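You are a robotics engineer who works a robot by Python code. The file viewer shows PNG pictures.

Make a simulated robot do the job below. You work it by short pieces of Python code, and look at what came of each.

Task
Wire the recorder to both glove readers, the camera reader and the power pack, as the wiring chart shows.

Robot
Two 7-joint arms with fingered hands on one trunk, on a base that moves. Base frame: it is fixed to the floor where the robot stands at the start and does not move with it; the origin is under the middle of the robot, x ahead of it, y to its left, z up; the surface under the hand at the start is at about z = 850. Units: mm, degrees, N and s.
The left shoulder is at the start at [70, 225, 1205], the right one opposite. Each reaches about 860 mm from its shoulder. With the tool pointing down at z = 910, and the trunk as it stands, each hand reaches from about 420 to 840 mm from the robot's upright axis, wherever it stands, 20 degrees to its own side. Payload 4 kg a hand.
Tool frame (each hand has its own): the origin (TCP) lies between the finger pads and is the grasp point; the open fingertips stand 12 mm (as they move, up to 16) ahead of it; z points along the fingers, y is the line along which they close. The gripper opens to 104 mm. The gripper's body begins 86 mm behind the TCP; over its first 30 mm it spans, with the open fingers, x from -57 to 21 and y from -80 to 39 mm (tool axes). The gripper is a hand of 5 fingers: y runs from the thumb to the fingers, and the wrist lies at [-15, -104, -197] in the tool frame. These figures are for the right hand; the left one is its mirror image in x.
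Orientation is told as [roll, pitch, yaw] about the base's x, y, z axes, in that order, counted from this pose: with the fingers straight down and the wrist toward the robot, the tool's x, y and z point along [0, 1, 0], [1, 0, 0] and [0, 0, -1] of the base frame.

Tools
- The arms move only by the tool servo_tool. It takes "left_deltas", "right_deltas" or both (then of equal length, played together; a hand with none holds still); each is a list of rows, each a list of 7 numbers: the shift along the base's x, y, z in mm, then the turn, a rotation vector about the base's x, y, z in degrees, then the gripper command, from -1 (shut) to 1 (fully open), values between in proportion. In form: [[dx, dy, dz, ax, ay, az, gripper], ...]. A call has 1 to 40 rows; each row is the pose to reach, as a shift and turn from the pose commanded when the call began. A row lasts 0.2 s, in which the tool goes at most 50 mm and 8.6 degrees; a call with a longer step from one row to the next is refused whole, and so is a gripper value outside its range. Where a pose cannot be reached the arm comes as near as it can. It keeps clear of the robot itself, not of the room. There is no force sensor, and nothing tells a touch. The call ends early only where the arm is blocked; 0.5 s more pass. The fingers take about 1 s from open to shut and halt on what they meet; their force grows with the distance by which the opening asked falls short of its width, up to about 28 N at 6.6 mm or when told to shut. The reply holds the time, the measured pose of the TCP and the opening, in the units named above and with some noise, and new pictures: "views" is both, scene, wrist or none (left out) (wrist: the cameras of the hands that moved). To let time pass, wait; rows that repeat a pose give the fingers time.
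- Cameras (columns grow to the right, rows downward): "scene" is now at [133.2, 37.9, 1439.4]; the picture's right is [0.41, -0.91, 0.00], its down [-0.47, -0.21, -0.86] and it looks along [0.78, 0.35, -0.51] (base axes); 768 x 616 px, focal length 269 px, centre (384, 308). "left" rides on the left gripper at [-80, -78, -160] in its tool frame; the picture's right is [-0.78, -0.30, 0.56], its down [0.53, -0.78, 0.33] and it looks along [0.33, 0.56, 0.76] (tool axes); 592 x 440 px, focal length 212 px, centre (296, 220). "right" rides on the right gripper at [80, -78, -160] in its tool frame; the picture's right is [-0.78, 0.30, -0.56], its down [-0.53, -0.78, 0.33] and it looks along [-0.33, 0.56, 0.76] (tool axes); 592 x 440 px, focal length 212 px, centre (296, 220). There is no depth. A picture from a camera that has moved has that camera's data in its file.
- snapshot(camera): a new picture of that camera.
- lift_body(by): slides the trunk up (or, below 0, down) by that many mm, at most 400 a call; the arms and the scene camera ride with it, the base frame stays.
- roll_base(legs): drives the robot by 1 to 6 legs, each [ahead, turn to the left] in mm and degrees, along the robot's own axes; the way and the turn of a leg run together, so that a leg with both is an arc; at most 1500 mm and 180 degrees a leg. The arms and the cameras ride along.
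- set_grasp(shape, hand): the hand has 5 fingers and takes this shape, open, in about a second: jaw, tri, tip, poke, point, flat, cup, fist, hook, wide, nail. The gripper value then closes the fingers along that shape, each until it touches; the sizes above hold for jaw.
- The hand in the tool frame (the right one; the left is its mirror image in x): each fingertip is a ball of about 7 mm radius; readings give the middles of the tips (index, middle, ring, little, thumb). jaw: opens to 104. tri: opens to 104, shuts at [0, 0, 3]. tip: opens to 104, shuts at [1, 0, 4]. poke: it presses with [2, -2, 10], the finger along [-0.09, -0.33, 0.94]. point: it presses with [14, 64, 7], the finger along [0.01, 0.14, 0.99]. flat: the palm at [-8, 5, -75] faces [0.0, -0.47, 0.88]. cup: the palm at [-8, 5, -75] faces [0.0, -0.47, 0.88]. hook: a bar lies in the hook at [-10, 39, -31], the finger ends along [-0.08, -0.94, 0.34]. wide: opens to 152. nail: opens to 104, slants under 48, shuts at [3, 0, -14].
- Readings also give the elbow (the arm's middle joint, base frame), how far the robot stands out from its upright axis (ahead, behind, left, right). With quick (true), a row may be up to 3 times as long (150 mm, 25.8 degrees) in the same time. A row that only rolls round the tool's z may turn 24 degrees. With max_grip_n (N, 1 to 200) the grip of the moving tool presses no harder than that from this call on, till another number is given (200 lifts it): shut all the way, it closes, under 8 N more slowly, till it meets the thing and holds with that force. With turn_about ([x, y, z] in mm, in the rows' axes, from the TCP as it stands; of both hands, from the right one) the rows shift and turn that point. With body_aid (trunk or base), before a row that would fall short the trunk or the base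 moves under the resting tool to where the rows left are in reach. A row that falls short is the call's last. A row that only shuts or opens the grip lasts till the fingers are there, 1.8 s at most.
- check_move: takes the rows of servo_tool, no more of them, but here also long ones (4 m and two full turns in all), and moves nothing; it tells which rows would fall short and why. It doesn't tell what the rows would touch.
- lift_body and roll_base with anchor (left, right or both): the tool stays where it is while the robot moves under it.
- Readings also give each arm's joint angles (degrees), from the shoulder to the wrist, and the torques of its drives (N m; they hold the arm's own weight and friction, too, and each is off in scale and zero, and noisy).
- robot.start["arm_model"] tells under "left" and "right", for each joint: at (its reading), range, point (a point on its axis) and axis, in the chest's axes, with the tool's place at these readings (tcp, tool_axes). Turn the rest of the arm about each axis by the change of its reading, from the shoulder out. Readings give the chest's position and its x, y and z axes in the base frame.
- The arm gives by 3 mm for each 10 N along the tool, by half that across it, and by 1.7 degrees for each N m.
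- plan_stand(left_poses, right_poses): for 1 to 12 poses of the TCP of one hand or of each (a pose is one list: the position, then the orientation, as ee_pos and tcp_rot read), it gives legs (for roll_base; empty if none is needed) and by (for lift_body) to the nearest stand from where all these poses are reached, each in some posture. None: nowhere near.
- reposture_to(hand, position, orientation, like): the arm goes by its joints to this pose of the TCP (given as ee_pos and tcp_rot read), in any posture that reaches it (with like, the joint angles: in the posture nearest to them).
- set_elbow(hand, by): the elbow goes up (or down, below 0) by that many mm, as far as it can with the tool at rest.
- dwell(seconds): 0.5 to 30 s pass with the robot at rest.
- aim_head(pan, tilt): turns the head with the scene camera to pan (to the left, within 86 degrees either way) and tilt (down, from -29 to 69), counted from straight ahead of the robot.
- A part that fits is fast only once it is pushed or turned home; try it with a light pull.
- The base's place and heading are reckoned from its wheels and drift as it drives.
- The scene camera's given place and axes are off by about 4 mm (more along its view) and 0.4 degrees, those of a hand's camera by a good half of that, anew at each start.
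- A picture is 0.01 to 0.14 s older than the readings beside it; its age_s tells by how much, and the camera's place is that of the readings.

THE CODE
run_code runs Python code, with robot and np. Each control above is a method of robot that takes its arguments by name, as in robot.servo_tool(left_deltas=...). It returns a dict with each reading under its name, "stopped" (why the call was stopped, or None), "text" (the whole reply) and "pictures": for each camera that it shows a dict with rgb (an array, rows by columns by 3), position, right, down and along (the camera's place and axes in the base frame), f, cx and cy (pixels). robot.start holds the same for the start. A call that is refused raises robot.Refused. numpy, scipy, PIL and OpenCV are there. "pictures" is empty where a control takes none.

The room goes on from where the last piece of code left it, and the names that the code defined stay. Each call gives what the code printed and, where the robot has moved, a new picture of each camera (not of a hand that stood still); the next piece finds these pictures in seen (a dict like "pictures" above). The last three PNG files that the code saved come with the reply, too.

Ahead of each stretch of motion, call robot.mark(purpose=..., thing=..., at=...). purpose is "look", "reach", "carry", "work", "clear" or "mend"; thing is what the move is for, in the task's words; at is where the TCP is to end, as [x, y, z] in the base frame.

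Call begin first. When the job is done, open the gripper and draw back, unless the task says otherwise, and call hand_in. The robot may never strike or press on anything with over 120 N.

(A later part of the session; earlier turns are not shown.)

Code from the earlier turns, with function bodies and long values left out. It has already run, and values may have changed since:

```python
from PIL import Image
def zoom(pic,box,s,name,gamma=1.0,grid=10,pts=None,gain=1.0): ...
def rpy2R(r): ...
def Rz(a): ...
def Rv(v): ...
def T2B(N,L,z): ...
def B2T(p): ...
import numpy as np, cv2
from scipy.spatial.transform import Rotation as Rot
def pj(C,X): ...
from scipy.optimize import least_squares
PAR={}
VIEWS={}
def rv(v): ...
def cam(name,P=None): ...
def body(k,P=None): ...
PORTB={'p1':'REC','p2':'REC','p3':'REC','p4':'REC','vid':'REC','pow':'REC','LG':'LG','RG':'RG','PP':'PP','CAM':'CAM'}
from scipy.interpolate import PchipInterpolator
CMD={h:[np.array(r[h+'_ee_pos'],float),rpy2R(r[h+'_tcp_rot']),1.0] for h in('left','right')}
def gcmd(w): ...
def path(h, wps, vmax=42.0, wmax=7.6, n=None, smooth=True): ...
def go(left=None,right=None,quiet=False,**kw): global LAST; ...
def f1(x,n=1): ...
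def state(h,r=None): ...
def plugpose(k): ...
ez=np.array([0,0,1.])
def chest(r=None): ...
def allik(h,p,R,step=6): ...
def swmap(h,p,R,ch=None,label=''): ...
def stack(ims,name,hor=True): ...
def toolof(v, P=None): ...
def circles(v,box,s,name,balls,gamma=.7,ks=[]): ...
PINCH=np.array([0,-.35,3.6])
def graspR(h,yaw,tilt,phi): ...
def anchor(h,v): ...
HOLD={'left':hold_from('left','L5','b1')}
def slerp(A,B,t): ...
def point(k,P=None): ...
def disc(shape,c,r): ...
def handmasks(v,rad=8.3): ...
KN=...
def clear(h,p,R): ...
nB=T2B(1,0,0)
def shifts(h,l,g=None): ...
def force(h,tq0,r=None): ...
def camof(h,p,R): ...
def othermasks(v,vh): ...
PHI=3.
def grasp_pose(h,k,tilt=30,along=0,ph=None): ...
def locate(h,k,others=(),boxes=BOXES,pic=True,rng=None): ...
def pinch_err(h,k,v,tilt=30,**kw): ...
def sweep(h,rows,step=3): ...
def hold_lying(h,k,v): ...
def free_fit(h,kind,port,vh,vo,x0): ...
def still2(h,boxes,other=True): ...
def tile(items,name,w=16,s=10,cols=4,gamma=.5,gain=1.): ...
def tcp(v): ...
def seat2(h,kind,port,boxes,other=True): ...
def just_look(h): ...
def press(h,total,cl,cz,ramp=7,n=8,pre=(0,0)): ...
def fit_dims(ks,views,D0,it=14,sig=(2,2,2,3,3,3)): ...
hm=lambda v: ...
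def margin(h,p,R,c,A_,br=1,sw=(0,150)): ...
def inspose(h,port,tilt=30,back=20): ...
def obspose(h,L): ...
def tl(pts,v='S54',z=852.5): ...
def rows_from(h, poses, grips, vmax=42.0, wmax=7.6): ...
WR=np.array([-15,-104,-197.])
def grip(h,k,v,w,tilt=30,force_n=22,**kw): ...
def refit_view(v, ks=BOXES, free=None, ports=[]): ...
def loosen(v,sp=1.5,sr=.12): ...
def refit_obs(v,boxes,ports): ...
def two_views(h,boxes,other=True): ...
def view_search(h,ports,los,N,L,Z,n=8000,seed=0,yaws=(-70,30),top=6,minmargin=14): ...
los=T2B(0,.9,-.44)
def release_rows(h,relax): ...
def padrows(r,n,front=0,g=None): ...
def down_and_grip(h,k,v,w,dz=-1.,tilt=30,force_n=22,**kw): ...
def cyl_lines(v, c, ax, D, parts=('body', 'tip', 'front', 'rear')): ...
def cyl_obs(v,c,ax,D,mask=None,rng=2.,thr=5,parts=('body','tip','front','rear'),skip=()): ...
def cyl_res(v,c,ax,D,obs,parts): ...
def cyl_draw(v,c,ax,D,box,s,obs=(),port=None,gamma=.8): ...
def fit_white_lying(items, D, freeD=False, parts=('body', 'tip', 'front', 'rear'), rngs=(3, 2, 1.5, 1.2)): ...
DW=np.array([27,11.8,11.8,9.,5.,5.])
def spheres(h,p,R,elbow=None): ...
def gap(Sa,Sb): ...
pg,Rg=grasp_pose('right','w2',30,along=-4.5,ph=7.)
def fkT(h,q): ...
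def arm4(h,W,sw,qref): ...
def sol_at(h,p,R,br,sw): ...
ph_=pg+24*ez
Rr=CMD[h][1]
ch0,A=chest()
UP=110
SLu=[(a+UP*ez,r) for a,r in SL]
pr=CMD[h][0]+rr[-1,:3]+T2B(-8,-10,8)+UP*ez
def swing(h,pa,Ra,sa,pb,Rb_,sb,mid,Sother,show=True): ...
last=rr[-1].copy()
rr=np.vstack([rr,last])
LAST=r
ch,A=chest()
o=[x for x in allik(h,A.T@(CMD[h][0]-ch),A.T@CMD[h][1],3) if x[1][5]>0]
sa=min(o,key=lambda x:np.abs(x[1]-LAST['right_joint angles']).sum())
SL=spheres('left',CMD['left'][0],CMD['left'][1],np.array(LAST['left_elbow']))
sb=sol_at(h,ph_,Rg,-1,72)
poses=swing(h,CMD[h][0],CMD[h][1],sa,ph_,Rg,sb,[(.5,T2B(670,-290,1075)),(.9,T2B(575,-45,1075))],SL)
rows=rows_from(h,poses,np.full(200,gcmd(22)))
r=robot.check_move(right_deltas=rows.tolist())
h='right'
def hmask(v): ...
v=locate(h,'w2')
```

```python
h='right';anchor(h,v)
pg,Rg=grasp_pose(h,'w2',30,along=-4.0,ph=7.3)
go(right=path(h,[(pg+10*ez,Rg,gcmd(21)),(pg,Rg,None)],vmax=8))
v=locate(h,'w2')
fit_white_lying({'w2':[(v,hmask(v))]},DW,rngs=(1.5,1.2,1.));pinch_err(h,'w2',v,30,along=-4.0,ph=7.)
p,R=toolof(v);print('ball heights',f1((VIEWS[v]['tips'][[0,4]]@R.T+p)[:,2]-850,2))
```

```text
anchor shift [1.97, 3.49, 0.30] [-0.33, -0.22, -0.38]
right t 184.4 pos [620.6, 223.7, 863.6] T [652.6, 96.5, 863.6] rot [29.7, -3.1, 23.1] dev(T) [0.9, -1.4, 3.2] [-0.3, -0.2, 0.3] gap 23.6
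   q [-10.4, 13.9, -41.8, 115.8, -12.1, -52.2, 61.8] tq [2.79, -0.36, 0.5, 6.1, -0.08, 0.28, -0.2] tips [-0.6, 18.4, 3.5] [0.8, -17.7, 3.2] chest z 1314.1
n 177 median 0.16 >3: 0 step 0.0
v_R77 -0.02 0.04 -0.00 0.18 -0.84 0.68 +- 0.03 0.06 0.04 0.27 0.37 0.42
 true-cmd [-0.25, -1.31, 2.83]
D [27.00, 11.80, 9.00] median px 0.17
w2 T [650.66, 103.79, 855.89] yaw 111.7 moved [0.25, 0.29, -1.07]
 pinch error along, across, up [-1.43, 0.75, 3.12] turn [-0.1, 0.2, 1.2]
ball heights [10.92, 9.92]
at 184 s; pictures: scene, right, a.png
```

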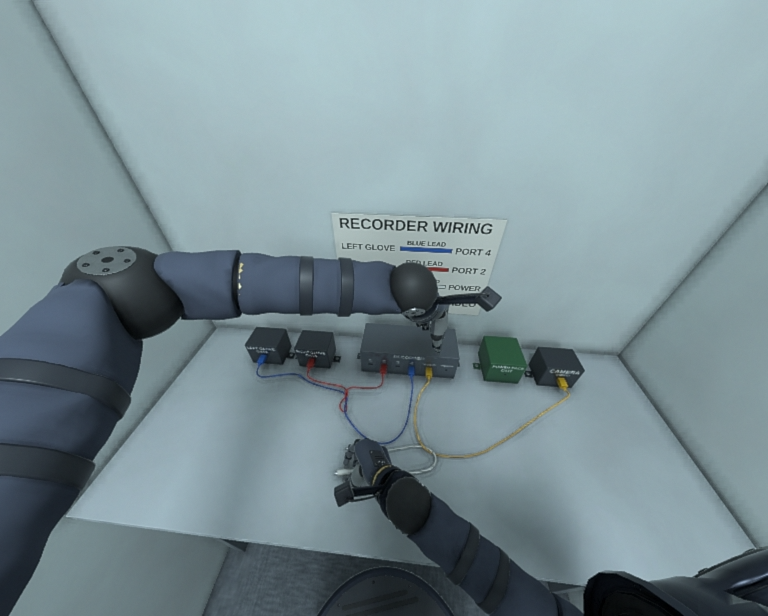

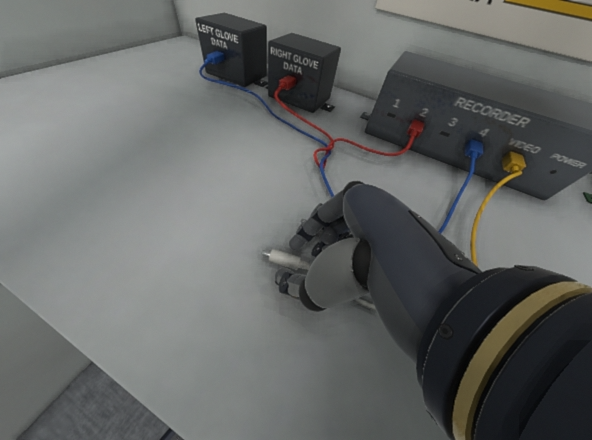

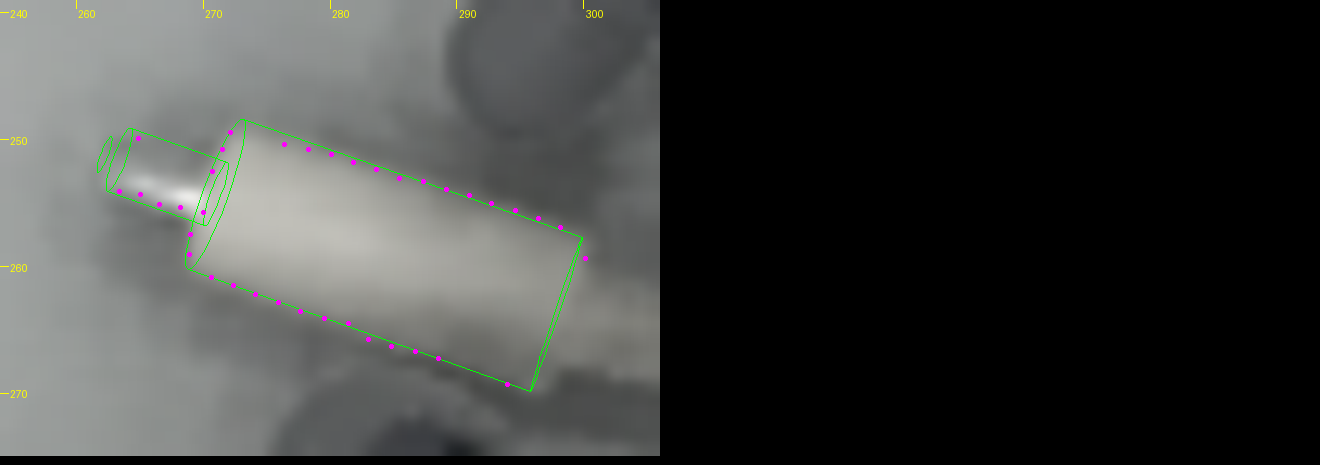

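```python
h='right';anchor(h,v)
PHI_keep=PHI
def wgrasp(k,phi=1.5,along=-4.,ph=6.):
    c,y=plugpose(k);R=graspR('right',y,30,phi);return np.r_[c[:2],PAR['table'][0]+ph]+Rz(y)[:,0]*along-R@PINCH,R
for phi in(1.5,4.5):
    p_,R_=wgrasp('w2',phi);print(phi,f1((VIEWS[v]['tips'][[0,4]]@R_.T+p_)[:,2]-850,2))
phi=min((1.5,4.5),key=lambda f:abs(np.diff((VIEWS[v]['tips'][[0,4]]@wgrasp('w2',f)[1].T)[:,2])[0]));WPHI=phi
pg,Rg=wgrasp('w2',phi,ph=5.8)
go(right=path(h,[(pg,Rg,gcmd(17))],vmax=3))
v=locate(h,'w2')
fit_white_lying({'w2':[(v,hmask(v))]},DW,rngs=(1.5,1.2,1.));pinch_err(h,'w2',v,30,along=-4.0,ph=7.)
p,R=toolof(v);print('ball heights',f1((VIEWS[v]['tips'][[0,4]]@R.T+p)[:,2]-850,2))
```

```text
anchor shift [-0.25, -1.31, 2.83] [-0.18, -0.14, 0.17]
1.5 [6.27, 6.29]
4.5 [7.25, 5.38]
right t 185.5 pos [619.4, 225.2, 860.8] T [651.7, 98.3, 860.8] rot [30.4, -1.5, 21.9] dev(T) [-0.3, 0.1, 1.9] [0.4, 0.1, 0.2] gap 15.9
   q [-10.3, 12.9, -41.3, 115.2, -11.6, -53.4, 62.4] tq [1.88, 0.36, 0.62, 4.46, -0.15, -0.25, -0.24] tips [0.9, 10.4, 1.9] [1.9, -11.1, 0.3] chest z 1314.0
n 175 median 0.16 >3: 0 step 0.0
v_R78 -0.09 0.05 -0.00 0.36 -1.43 -0.59 +- 0.03 0.05 0.04 0.27 0.36 0.41
 true-cmd [0.01, 0.47, 1.84]
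D [27.00, 11.80, 9.00] median px 0.14
w2 T [650.64, 104.61, 855.89] yaw 112.0 moved [-0.18, 0.79, 0.36]
 pinch error along, across, up [-0.34, 0.05, 0.65] turn [1.4, -0.2, -0.4]
ball heights [9.86, 11.16]
at 185 s; pictures: scene, right, a.png
```

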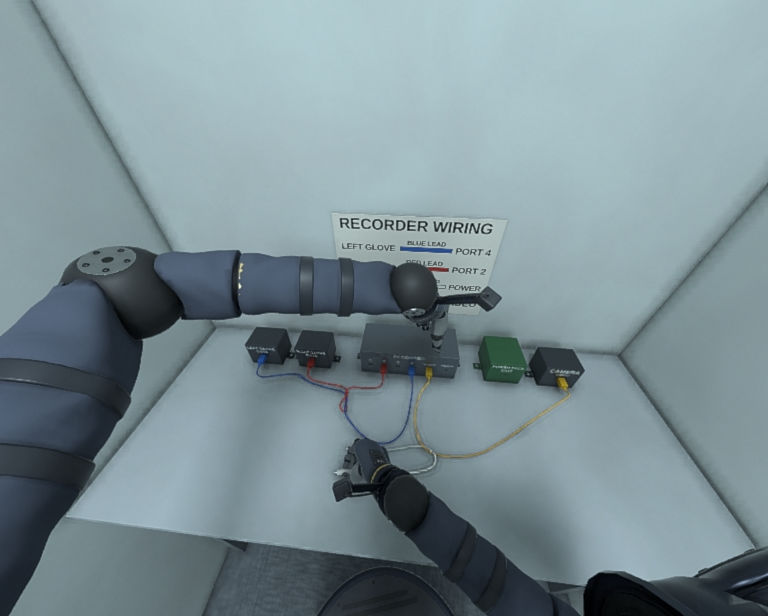

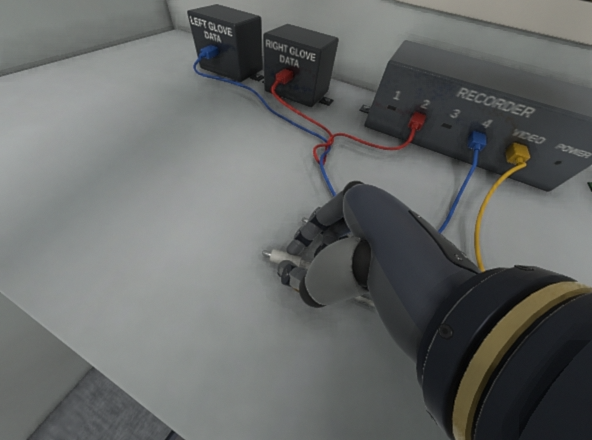

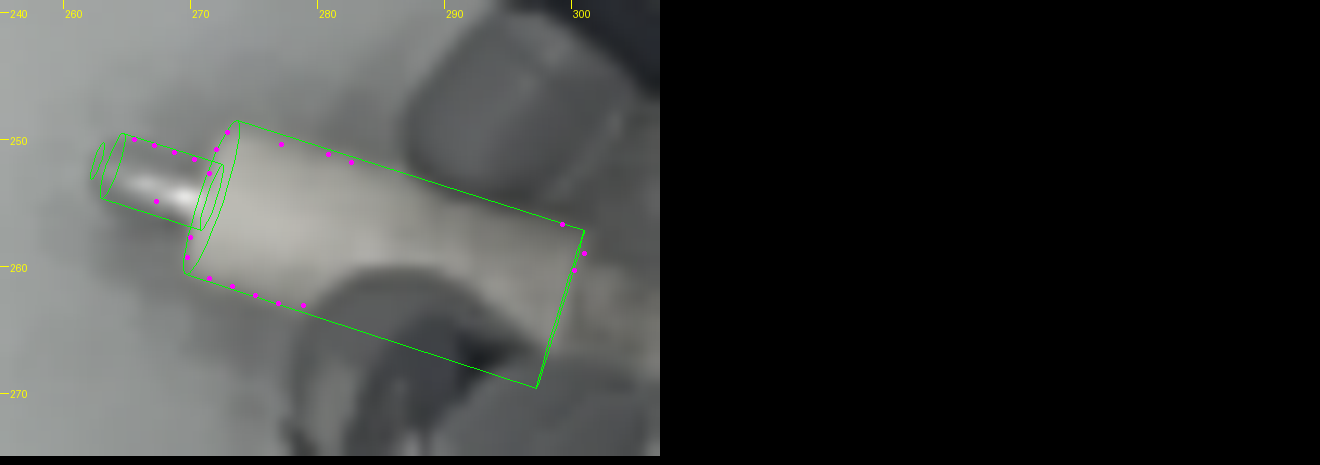

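```python
h='right';anchor(h,v);WT=22
def wgrasp(k,phi=1.0,along=-4.,ph=8.5,tilt=None):
    c,y=plugpose(k);R=graspR('right',y,tilt or WT,phi);return np.r_[c[:2],PAR['table'][0]+ph]+Rz(y)[:,0]*along-R@np.array([0,-.3,3.4]),R
pg,Rg=wgrasp('w2',ph=8.3)
robot.mark(purpose='mend',thing='white plug: pinch it lower',at=pg.tolist())
rows=path(h,[(pg,Rg,gcmd(21))],wmax=4);rows[:,6]=gcmd(21);rows=np.vstack([np.r_[0,0,.5,0,0,0,gcmd(21)],rows])
go(right=rows,max_grip_n=5)
v=locate(h,'w2')
fit_white_lying({'w2':[(v,hmask(v))]},DW,rngs=(1.5,1.2,1.))
def wballs(v,k):
    p,R=toolof(v);c,y=plugpose(k);c=np.r_[c[:2],850+DW[1]/2];B=(VIEWS[v]['tips'][[0,4]]@R.T+p-c)@Rz(y);print('balls along, across, above the axis',f1(B[0],2),f1(B[1],2));return B
B=wballs(v,'w2')
p,R=toolof(v);t=VIEWS[v]['tips'];circles(v,(255,228,325,298),10,'b.png',[p+R@t[0],p+R@t[4]])
```

```text
anchor shift [0.01, 0.47, 1.84] [0.24, -0.01, -0.03]
right t 187.2 pos [619.6, 228.0, 860.0] T [652.5, 101.0, 860.0] rot [22.4, -1.2, 22.1] dev(T) [0.6, 1.5, -1.5] [0.4, -0.1, 0.1] gap 21.6
   q [-5.5, 12.2, -46.7, 115.0, -16.5, -63.9, 64.0] tq [2.73, 0.17, 0.39, 5.06, -0.1, -0.17, -0.2] tips [1.7, 12.8, 2.2] [3.7, -12.7, 1.3] chest z 1313.4
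n 193 median 0.17 >3: 0 step 0.0
v_R79 -0.05 -0.06 -0.12 -0.11 -0.22 0.86 +- 0.03 0.05 0.04 0.24 0.36 0.41
 true-cmd [0.24, 0.17, -0.56]
D [27.00, 11.80, 9.00] median px 0.12
w2 T [651.52, 104.77, 855.89] yaw 113.3 moved [0.83, 0.33, 1.24]
balls along, across, above the axis [-3.06, -12.39, 3.87] [-0.91, 13.09, 4.94]
at 187 s; pictures: scene, right, a.png, b.png
```

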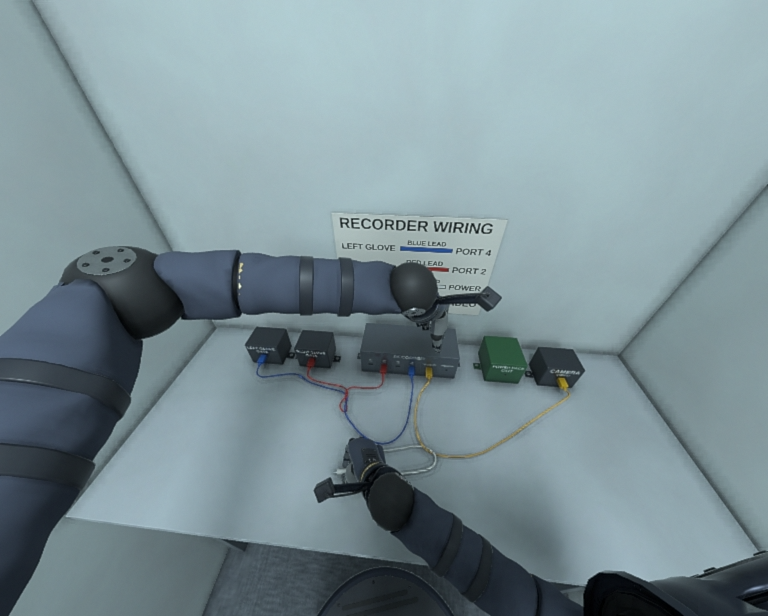

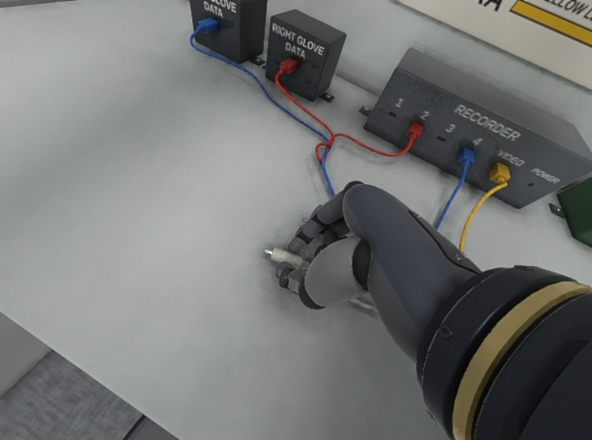

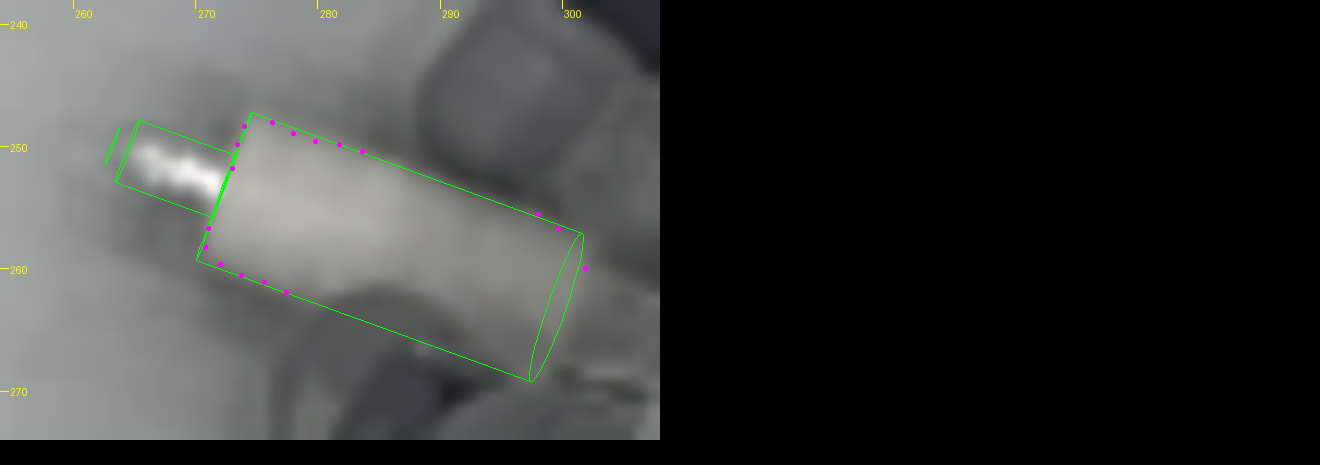

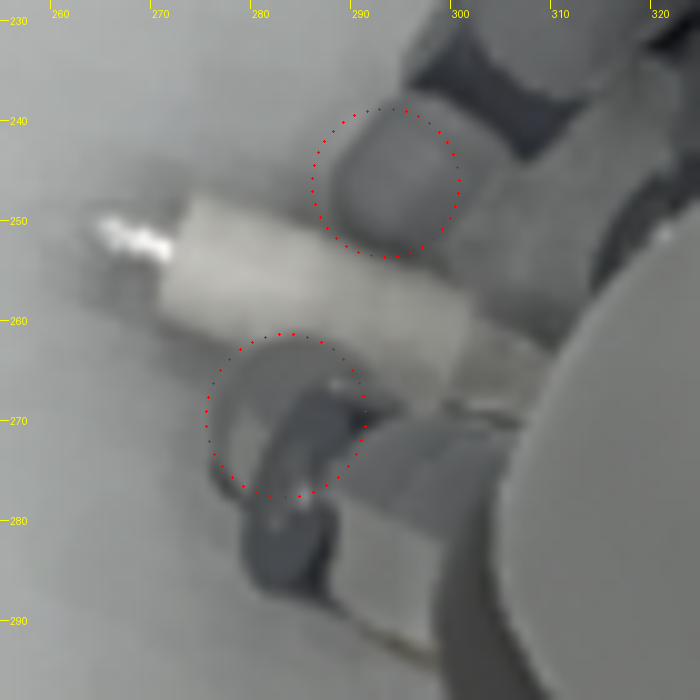

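```python
h='right'
go(right=shifts(h,[(0,-.7,1.),(0,-1.2,1.9)]))
v=locate(h,'w2')
fit_white_lying({'w2':[(v,hmask(v))]},DW,rngs=(1.5,1.2,1.));B=wballs(v,'w2')
p,R=toolof(v);t=VIEWS[v]['tips'];circles(v,(255,228,325,298),10,'b.png',[p+R@t[0],p+R@t[4]])
```

```text
right t 188.1 pos [619.5, 224.8, 861.3] T [651.7, 97.8, 861.3] rot [22.4, -1.1, 22.1] dev(T) [-0.1, -0.4, -2.1] [0.4, -0.0, 0.1] gap 20.9
   q [-5.7, 12.4, -46.7, 115.3, -16.4, -64.0, 64.0] tq [2.09, 0.02, 0.39, 5.79, -0.17, 0.05, -0.22] tips [2.3, 13.0, 3.5] [3.7, -12.7, 1.3] chest z 1313.4
n 183 median 0.18 >3: 1 step 0.0
v_R80 -0.07 -0.05 -0.06 -0.74 0.57 0.98 +- 0.03 0.05 0.04 0.25 0.37 0.41
 true-cmd [-0.09, -0.16, -2.00]
D [27.00, 11.80, 9.00] median px 0.1
w2 T [650.73, 103.79, 855.89] yaw 115.3 moved [-0.58, -1.12, 2.04]
balls along, across, above the axis [-3.11, -12.86, 3.33] [-1.09, 12.80, 5.42]
at 188 s; pictures: scene, a.png, b.png
```

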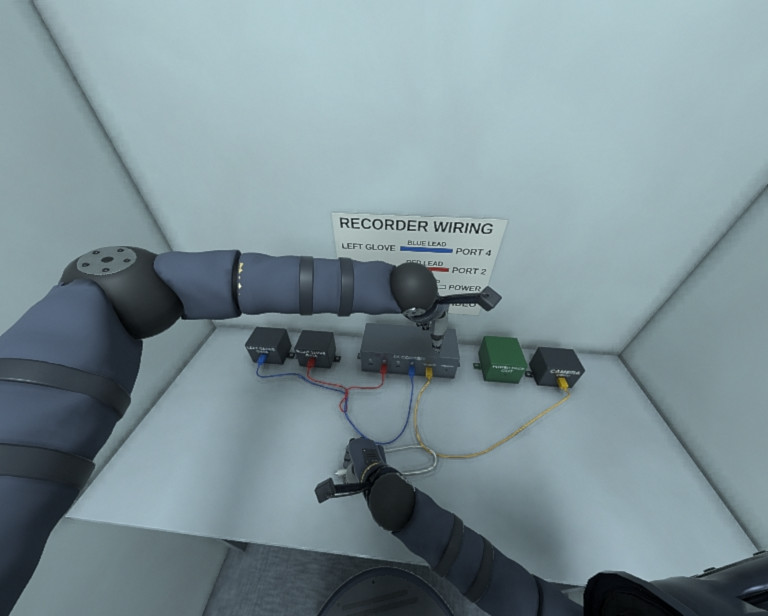

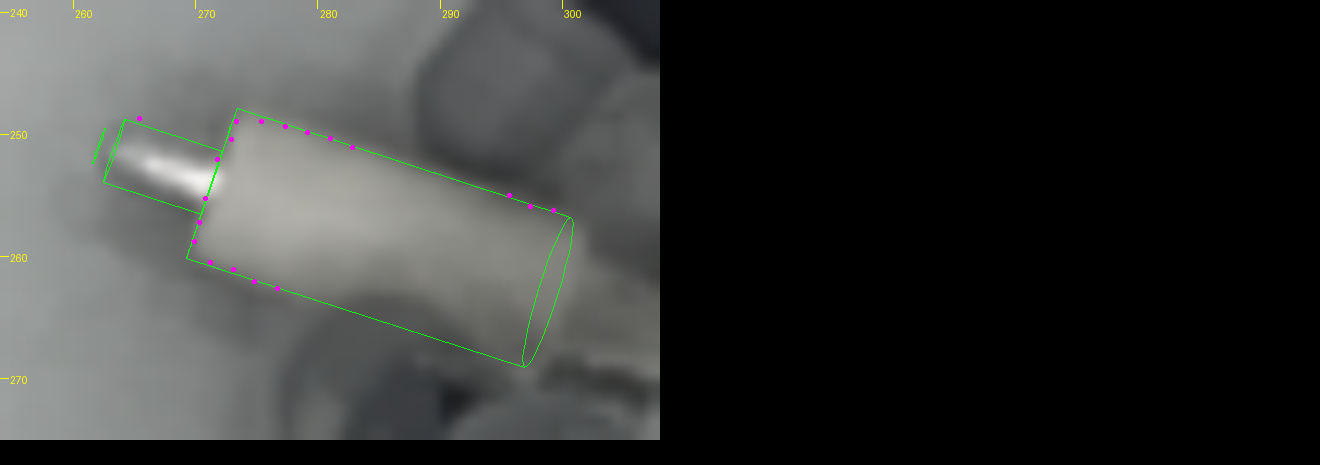

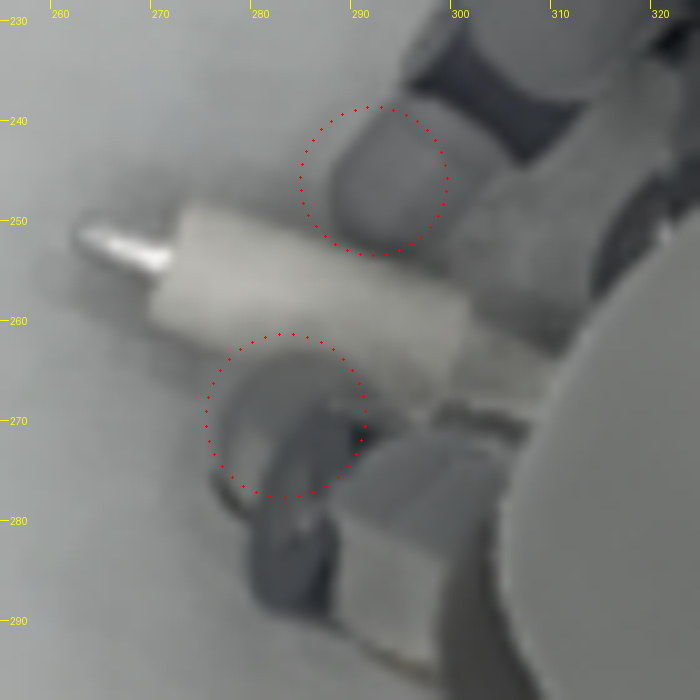

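```python
h='right';anchor(h,v);tq=np.array(LAST['right_joint torques'])
go(right=shifts(h,[(0,-.4,-1.5),(0,-.8,-3.2),(0,-1,-4.2)]));print('force',f1(force(h,tq)[0]))
v=locate(h,'w2')
fit_white_lying({'w2':[(v,hmask(v))]},DW,rngs=(1.5,1.2,1.));B=wballs(v,'w2');print(f1(B2T(toolof(v)[0]),2),LAST['right_fingertips'])
p,R=toolof(v);t=VIEWS[v]['tips'];circles(v,(255,228,325,298),10,'b.png',[p+R@t[0],p+R@t[4]])
```

```text
anchor shift [-0.09, -0.16, -2.00] [0.35, 0.00, -0.18]
right t 189.3 pos [621.0, 225.9, 860.4] T [653.4, 98.6, 860.4] rot [22.5, -1.3, 22.1] dev(T) [1.6, 1.5, 3.2] [0.2, -0.2, 0.2] gap 21.7
   q [-5.7, 12.6, -46.5, 115.3, -16.2, -63.6, 64.0] tq [1.09, 1.46, 0.58, 3.05, -0.18, -0.47, -0.28] tips [0.6, 12.0, 3.2] [2.6, -13.1, 1.3] chest z 1314.4
force [2.1, 1.6, -6.8]
n 182 median 0.19 >3: 1 step 0.0
v_R81 -0.20 -0.01 -0.03 -1.32 -1.13 0.07 +- 0.03 0.05 0.04 0.25 0.37 0.41
 true-cmd [0.11, 0.58, 3.54]
D [27.00, 11.80, 9.00] median px 0.07
w2 T [650.15, 103.43, 855.89] yaw 112.7 moved [-0.49, -0.47, -2.67]
balls along, across, above the axis [-4.37, -12.64, 2.32] [-2.89, 12.49, 4.32]
[651.87, 97.68, 860.69] [[0.6, 12.0, 3.2], [-7.9, -3.1, -54.0], [-25.4, -7.0, -62.5], [-35.9, -8.6, -67.8], [2.6, -13.1, 1.3]]
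at 189 s; pictures: scene, a.png, b.png
```

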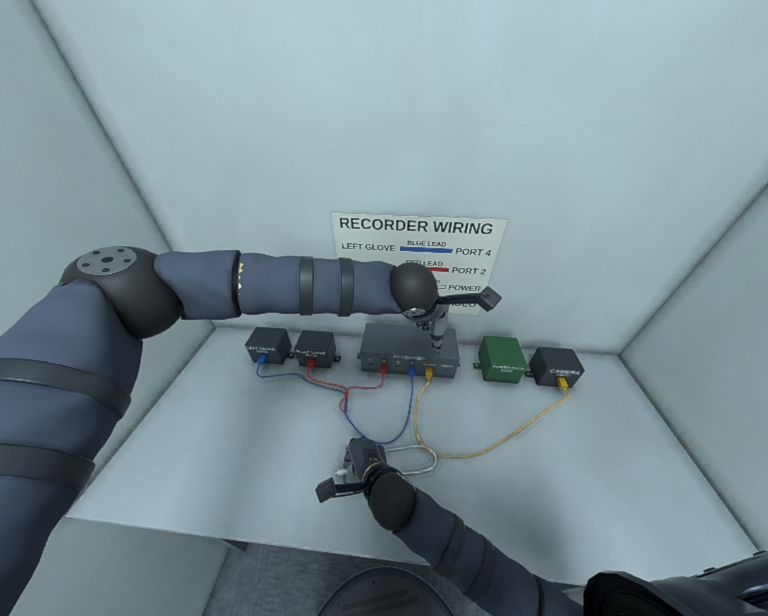

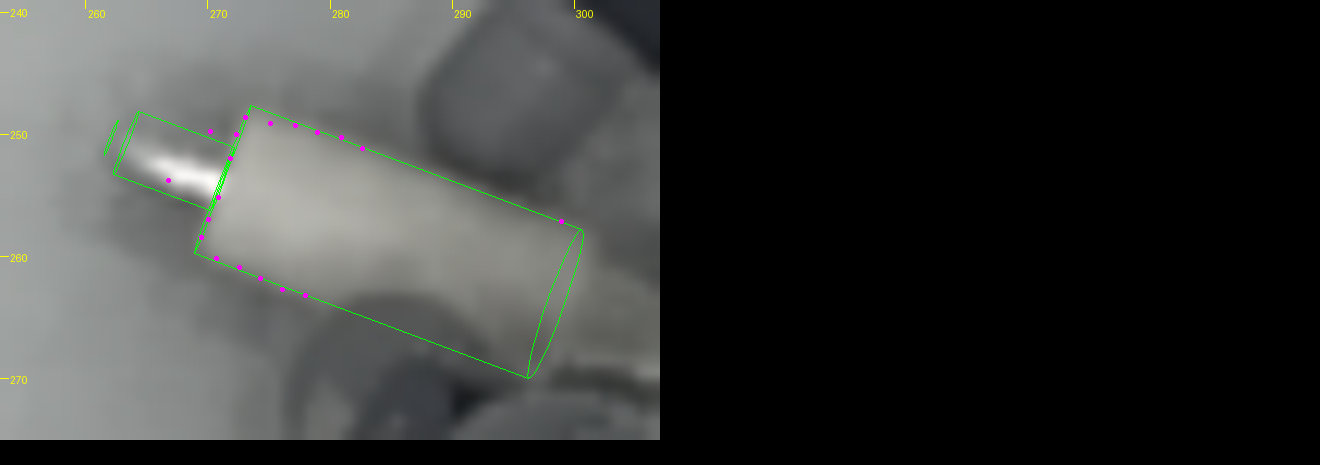

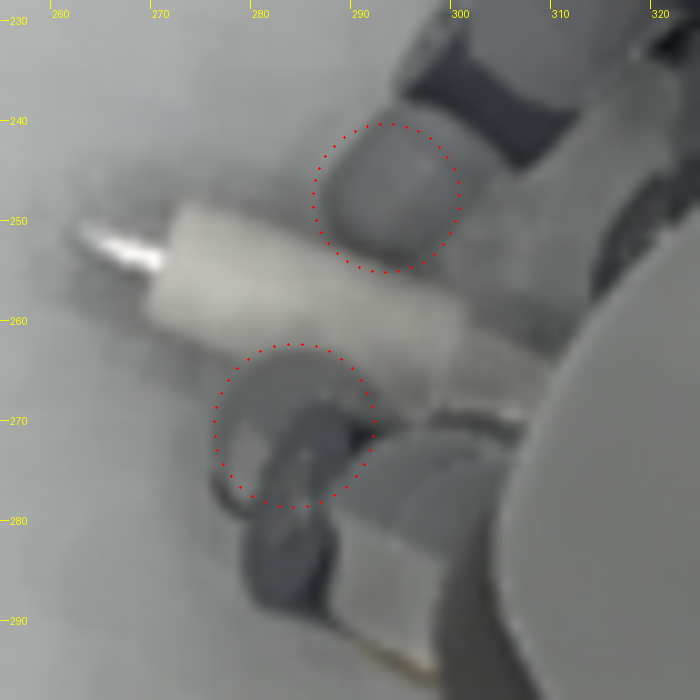

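```python
h='right';p,R=toolof(v);c,y=plugpose('w2');c=np.r_[c[:2],850+DW[1]/2];HOLD[h]=(R.T@(c-p),R.T@Rz(y))
robot.mark(purpose='carry',thing='white plug to the power pack',at=(point('PP')-35*nB).tolist())
go(right=shifts(h,[(0,0,0),(0,0,3.5),(0,0,9),(0,0,17),(0,0,25)],-1),max_grip_n=12)
v=locate(h,'w2')
def fit_round(h,views,sig=(2,1,2),sr=8,rngs=(2.5,1.5,1.2),parts=('body','tip','front','rear'),port=None,pin=None,name='a.png',H=None):
    vh=views[0][0];p,R=toolof(vh);ch_,Rh=H or HOLD[h];c=p+R@ch_;Rp=R@Rh;x=np.zeros(5);tips=VIEWS[vh]['tips'][[0,4]]@R.T+p
    un=lambda x:(c+Rp@x[:3],Rp@rv([0,x[3],x[4]]))
    for rg in rngs:
        cc,RR=un(x);O=[(v,cyl_obs(v,cc,RR[:,0],DW,m,rg,parts=parts)) for v,m in views]
        def f(x):
            cc,RR=un(x);return np.r_[np.concatenate([cyl_res(v,cc,RR[:,0],DW,o,parts) for v,o in O if o])/.3,x[:3]/sig,x[3:]/sr,[(RR.T@(tips.mean(0)-cc))[1]/pin] if pin else []]
        r=least_squares(f,x,loss='cauchy',f_scale=1.5);x=r.x
    cc,RR=un(x);HOLD[h]=(R.T@(cc-p),R.T@RR);ax=RR[:,0]
    print(' x',f1(x,2),'n',[len(o) for _,o in O],'median px',round(np.median(np.abs(r.fun))*.3,2),'balls in plug frame',f1((tips-cc)@RR),'plug in tool',f1(HOLD[h][0]))
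    d=a=None
    if port:
        Rb=body(PORTB[port])[1];d=Rb.T@(cc+ax*(DW[0]/2+DW[3])-point(port));u=Rb.T@ax;a=np.degrees([0,-np.arcsin(u[2]),np.arcsin(u[1])]);print(f' tip rel. {port}: N,L,z',f1(d,2),'turn about L,z',f1(a[1:]))
    W=Image.new('RGB',(1360,480*len(O)))
    for i,(v,o) in enumerate(O):
        u=pj(cam(v),np.array([cc+ax*6,cc+ax*32]))[0];w=int(max(np.linalg.norm(u[1]-u[0])*1.1,14));m=u[0].astype(int);bx=np.array([m[0]-w,m[1]-int(w*.7),m[0]+w,m[1]+int(w*.7)])
        W.paste(zoom(VIEWS[v]['pic'],bx,340/w,None,.8),(0,480*i));W.paste(cyl_draw(v,cc,ax,DW,bx,340/w,o,port),(680,480*i))
    W.save(name);return d,a
fit_round(h,[(v,hmask(v))],pin=.5)
```

```text
right t 190.8 pos [619.8, 225.1, 879.9] T [652.1, 98.1, 879.9] rot [21.9, -0.9, 22.1] dev(T) [0.3, 1.0, -2.3] [-0.5, 0.1, 0.2] gap 13.9
   q [-5.3, 11.9, -46.5, 118.6, -15.8, -68.1, 62.2] tq [4.4, -2.65, 0.86, 8.0, -0.33, 0.81, -0.03] tips [1.3, 10.0, 3.2] [1.2, -12.8, 1.8] chest z 1312.1
n 207 median 0.18 >3: 0 step 0.0
v_R82 -0.07 -0.01 -0.02 -0.78 -0.95 -0.03 +- 0.03 0.06 0.04 0.26 0.37 0.41
 true-cmd [-0.33, -0.16, -1.69]
 x [-0.78, 0.72, -0.82, 5.56, -0.43] n [26] median px 0.19 balls in plug frame [-3.1, -11.4, 3.1, -3.7, 11.4, 3.8] plug in tool [2.6, -1.5, 7.1]
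at 191 s; pictures: scene, right, a.png
```

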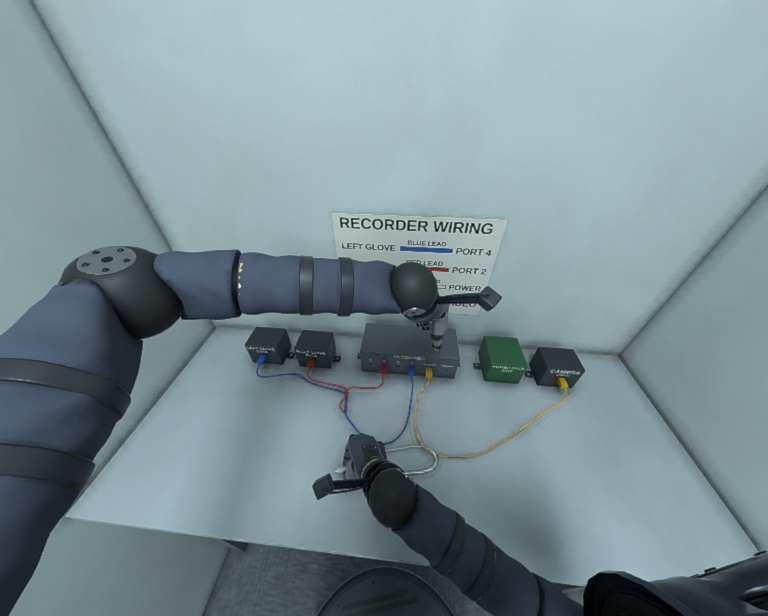

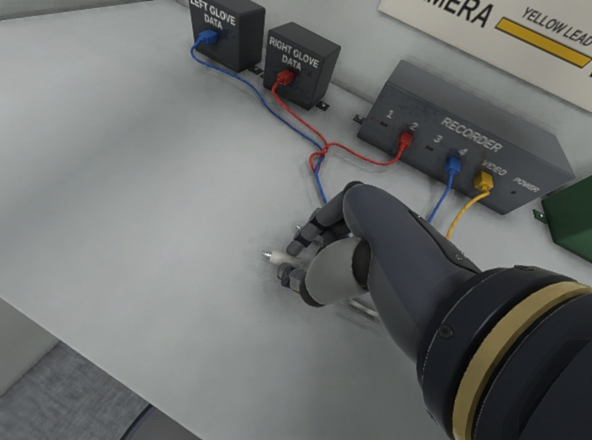

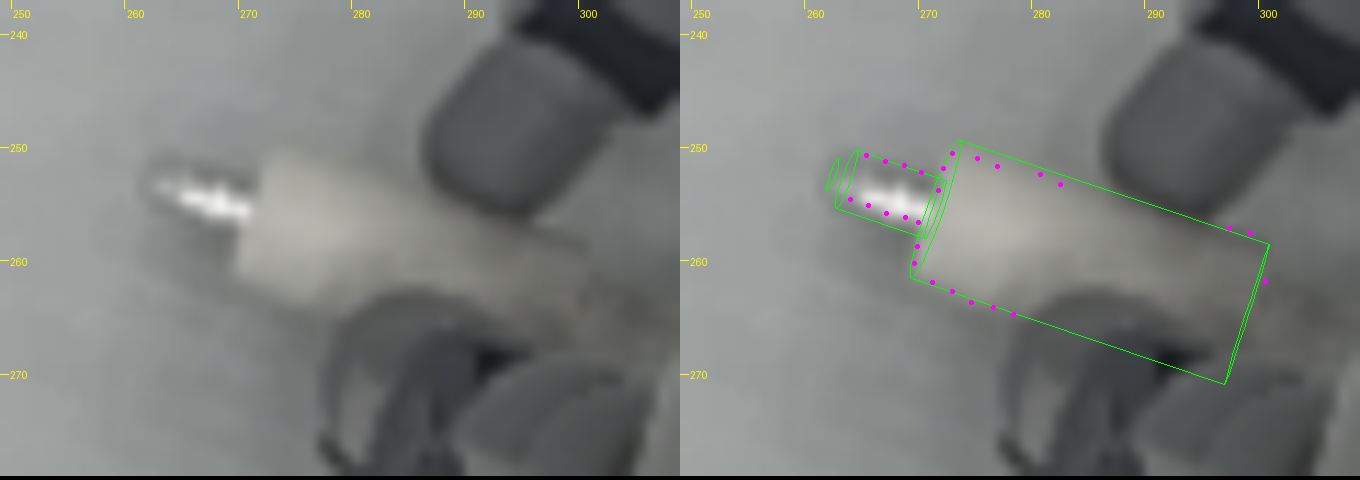

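```python
ch,A=chest()
r1=view_search('left',['PP'],los,(700,880),(-100,200),(985,1080),n=10000,minmargin=12)
print();r2=view_search('left',['pow'],los,(700,880),(50,300),(985,1080),n=10000,minmargin=12)
def aimw(h,port,tip,ang=(0,0,0),roll=88):
    c,Rp=HOLD[h];Rb=body(PORTB[port])[1];Rw=Rb@Rv(ang)@Rv([roll,0,0]);R=Rw@Rp.T
    cw=point(port)+Rb@np.array(tip,float)-Rw[:,0]*(DW[0]/2+DW[3]);return cw-R@c,R
h='right';anchor(h,v)
pi,Ri=aimw(h,'PP',(-8,0,2.5),(0,1.5,0));clear(h,pi,Ri);swmap(h,pi,Ri)
p0,R0_,_=CMD[h]
wps=[(p0+T2B(8,-10,22),slerp(R0_,Ri,.05),-1),(T2B(715,-50,925),slerp(R0_,Ri,.45),None),(T2B(810,-260,920),slerp(R0_,Ri,.92),None),(pi-12*nB+4*ez,Ri,None),(pi,Ri,None)]
rows=path(h,wps);print(len(rows));sweep(h,rows,2);r=robot.check_move(right_deltas=rows.tolist());print(r['text'][:400])
```

```text
[1.52] T [815, -22, 1012] rpy [8, -3, 9] uv ['[533, 55]'] margin 21 cam [725, -120, 1157]
[1.46] T [805, -61, 1016] rpy [1, 11, 25] uv ['[525, 100]'] margin 14 cam [779, -153, 1188]
[1.44] T [853, -73, 1000] rpy [-2, -2, 20] uv ['[534, 151]'] margin 13 cam [783, -161, 1161]
[1.37] T [830, -68, 1001] rpy [15, -5, 2] uv ['[480, 63]'] margin 12 cam [722, -173, 1127]
[1.35] T [789, -8, 1011] rpy [-6, 17, 20] uv ['[526, 76]'] margin 28 cam [774, -73, 1195]
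[1.34] T [791, -61, 1056] rpy [6, 7, 23] uv ['[522, 97]'] margin 12 cam [754, -169, 1216]

[1.67] T [811, 83, 999] rpy [11, 5, 19] uv ['[512, 67]'] margin 32 cam [761, -34, 1148]
[1.51] T [769, 58, 1014] rpy [6, 16, 36] uv ['[509, 85]'] margin 28 cam [780, -44, 1181]
[1.49] T [879, 56, 1011] rpy [21, -5, 2] uv ['[503, 98]'] margin 23 cam [771, -62, 1125]
[1.48] T [806, 74, 1029] rpy [24, -18, 8] uv ['[528, 80]'] margin 18 cam [688, -59, 1115]
[1.46] T [814, 67, 990] rpy [-8, 3, 40] uv ['[534, 187]'] margin 31 cam [781, -18, 1165]
[1.45] T [742, 97, 1038] rpy [13, -4, 21] uv ['[518, 56]'] margin 26 cam [676, -30, 1172]
anchor shift [-0.33, -0.16, -1.69] [-0.50, 0.05, -0.02]
 knuckles over table [6.9, 7.0, 12.2, 20.9, 9.6, 12.7, 13.5, 23.2, 26.9] camera [889.6, -485.6, 981.8]
 | q6+ [[-30, 144]] best 68@102 q[2, 69, -33, 76, -41, 39, -95] | q6- [[-60, -60], [-42, 114], [144, 144]] best 58@72 q[-8, 52, 0, 76, 106, -55, 99]
21
[654, 94, 889] wrist [566, -13, 1065] cam [576, 92, 1068] low 36
[669, 71, 909] wrist [587, -43, 1083] cam [612, 58, 1096] low 54
[683, 35, 918] wrist [607, -88, 1088] cam [650, 6, 1109] low 61
[698, -6, 923] wrist [624, -138, 1087] cam [686, -56, 1112] low 62
[715, -49, 925] wrist [642, -191, 1082] cam [719, -123, 1106] low 55
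[731, -94, 925] wrist [656, -243, 1073] cam [746, -192, 1093] low 47
[747, -142, 924] wrist [668, -297, 1064] cam [767, -264, 1075] low 42
[767, -192, 923] wrist [682, -352, 1054] cam [786, -336, 1054] low 38
[800, -247, 921] wrist [706, -408, 1044] cam [810, -409, 1030] low 34
[855, -301, 906] wrist [754, -462, 1024] cam [855, -474, 996] low 19
[891, -311, 894] wrist [789, -472, 1011] cam [890, -486, 982] low 7
every row is in reach
right fingertips at the last pose, as now bent (base frame): [[937.0, -126.0, 883.0], [911.0, -179.0, 900.0], [893.0, -181.0, 903.0], [881.0, -183.0, 905.0], [937.0, -125.0, 906.0]]
at 191 s; pictures: scene
```

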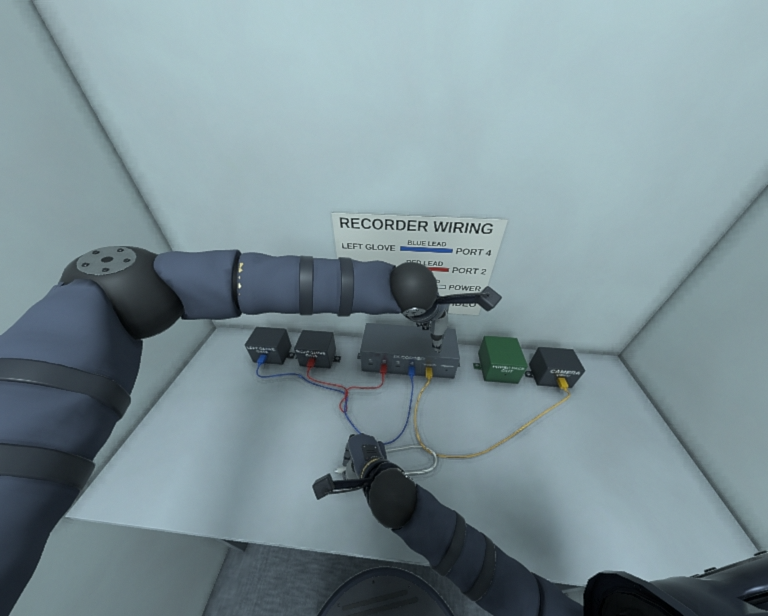

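```python
h='right'
po,Ro=T2B(815,-28,1010),rpy2R([6,-1,11]);print(f1(pj(camof('left',po,Ro),point('PP')-10*nB)[0]));swmap('left',po,Ro)
rl=path('left',[(po,Ro,None)],n=9);rl=padrows(rl,len(rows),len(rows)-len(rl))
gs=[gap(spheres('right',CMD[h][0]+a_[:3],Rv(a_[3:6])@CMD[h][1]),spheres('left',CMD['left'][0]+b_[:3],Rv(b_[3:6])@CMD['left'][1],np.array(LAST['left_elbow']))) for a_,b_ in zip(rows,rl)];print(np.round(gs))
r=robot.check_move(right_deltas=rows.tolist(),left_deltas=rl.tolist());print(r['text'][:200])
def measw(h,port,boxes,**kw):
    vh,vo=two_views(h,boxes);mo=othermasks(vo,vh)[1];print(' TCP',f1(B2T(toolof(vh)[0]),2))
    return (vh,vo)+fit_round(h,[(vh,hmask(vh)),(vo,mo)],port=port,**kw)
if 'every row is in reach' in r['text'] and min(gs)>15:
    robot.mark(purpose='carry',thing='white plug to the power pack',at=pi.tolist())
    go(right=rows,left=rl,max_grip_n=18);print(B2T(np.array(LAST['right_elbow'])),B2T(np.array(LAST['left_elbow'])))
    OBOX=['PP','REC','CAM'];OBSP=['pow']
    vh,vo,d,a=measw(h,'PP',['PP','CAM','REC'],rngs=(3.5,2.5,1.5,1.2))
```

```text
[530.3, 62.4]
 | q6+ [[60, 144]] best 21@84 q[77, -2, -95, 91, -142, 84, -101] | q6- [[12, 144]] best 21@78 q[72, -2, -91, 91, 34, -86, 76]
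[184. 168. 152. 138. 124. 101.  77.  61.  58.  67.  84. 109. 141. 155. 160. 169. 185. 211. 241. 259. 263.]
every row is in reach
left fingertips at the last pose, as now bent (base frame): [[820.0, 138.0, 1008.0], [798.0, 138.0, 1058.0], [791.0, 152.0, 1069.0], [787.0, 162.0, 1077.0], [784.0, 131.0, 1008.0
left t 195.6 pos [803.1, 133.9, 1011.5] T [813.7, -27.6, 1011.5] rot [5.8, -0.9, 11.2] dev(T) [-1.3, 0.4, 1.5] [-0.2, 0.1, 0.2] gap 23.1
   q [80.9, -2.3, -99.6, 91.2, -138.2, 80.8, -96.6] tq [20.14, -0.62, 7.05, 0.49, -0.57, 0.09, 0.07] tips [0.3, 18.3, 4.1] [0.5, -18.4, 2.9] chest z 1312.3
right t 195.6 pos [935.4, -128.6, 893.9] T [891.5, -311.0, 893.9] rot [1.3, 86.4, -105.4] dev(T) [0.3, 0.2, -0.2] [-0.1, -0.4, -0.1] gap 11.9
   q [-1.5, 30.2, 26.1, 75.9, 76.4, -78.2, 98.7] tq [6.27, 11.92, 3.68, 7.03, 0.89, 0.36, -0.01] tips [1.0, 9.2, 2.5] [-0.6, -11.7, 2.4] chest z 1312.3
[ 487.4 -391.6 1031.9] [ 629.7  263.2 1258.2]
n 153 median 0.18 >3: 0 step 0.001
v_R83 0.06 -0.09 -0.08 -0.69 -2.48 0.45 +- 0.03 0.07 0.04 0.20 0.21 0.16
L83 pow [0.04, 0.05] [0.06, 0.06] [-72.7, 20.2]
n 92 median 0.13 >3: 1 step 0.001
v_L83 -0.00 -0.04 -0.05 -0.52 -0.61 1.78 +- 0.07 0.10 0.06 0.46 0.49 0.57
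 true-cmd [-1.12, -2.78, -0.32]
 TCP [890.11, -314.04, 893.76]
 x [0.84, -0.10, -2.28, -2.81, 3.86] n [27, 17] median px 0.26 balls in plug frame [-5.0, -10.2, 6.0, -4.9, 10.8, 5.0] plug in tool [2.3, -1.4, 9.6]
 tip rel. PP: N,L,z [-8.30, -1.74, 3.81] turn about L,z [-3.0, -3.1]
at 196 s; pictures: scene, right, left, a.png
```

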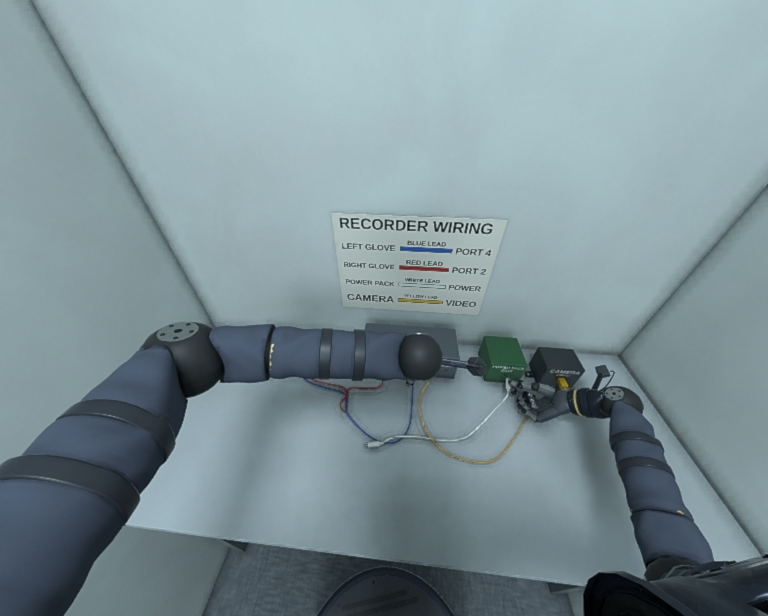

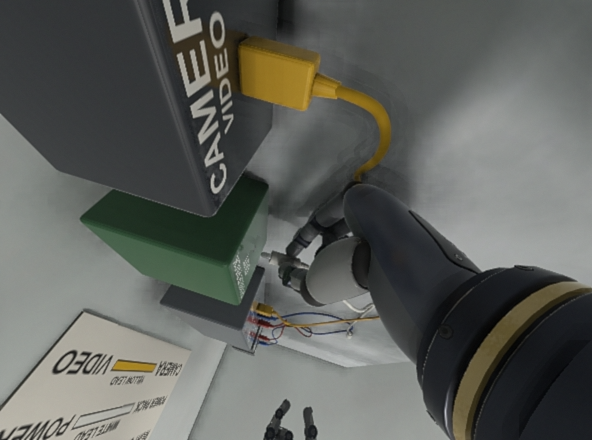

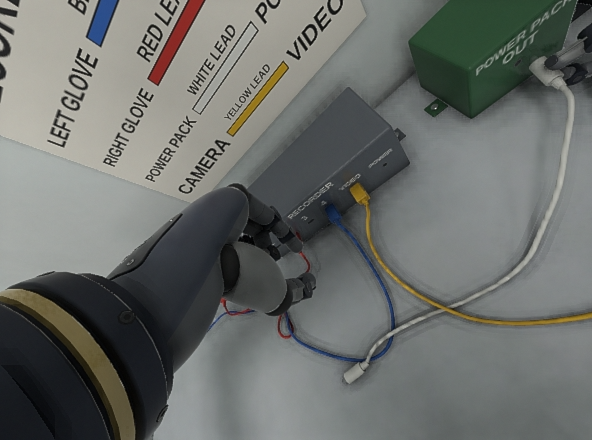

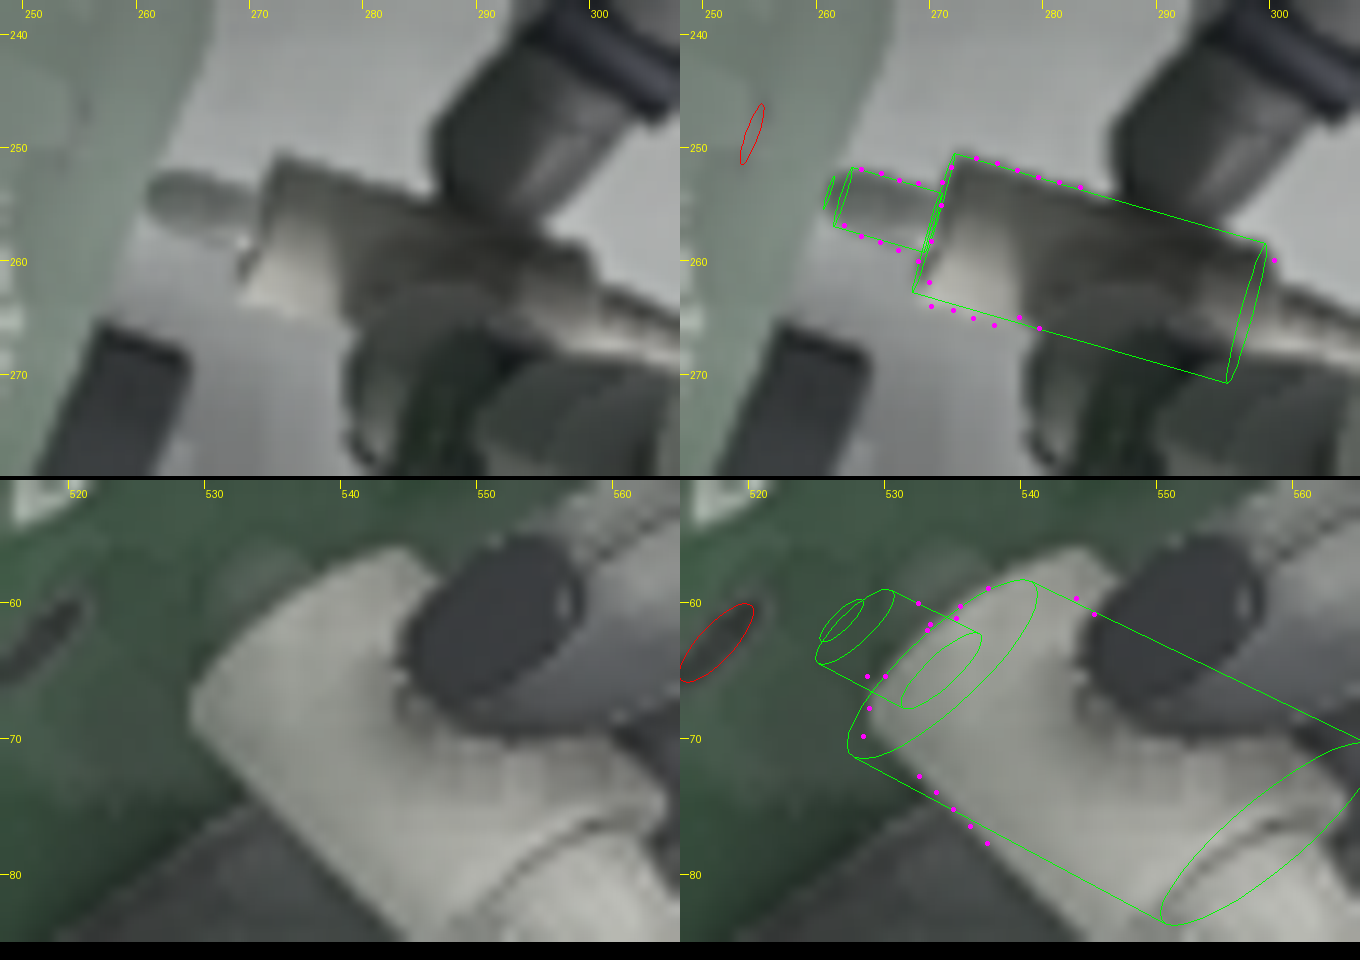

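```python
import inspect
for v in ['R83','L83']:
    u=pj(cam(v),np.array([point('PP')-nB*25]))[0][0].astype(int);print(v,u)
ims=[]
for v,w in (('R83',50),('L83',40)):
    u=pj(cam(v),np.array([point('PP')-nB*25]))[0][0].astype(int)
    ims.append(zoom(VIEWS[v]['pic'],np.array([u[0]-w,u[1]-int(w*.8),u[0]+w,u[1]+int(w*.8)]),350/w,None,.8))
stack(ims,'a.png')
```

```text
R83 [279 256]
L83 [539  71]
at 196 s; pictures: a.png
```

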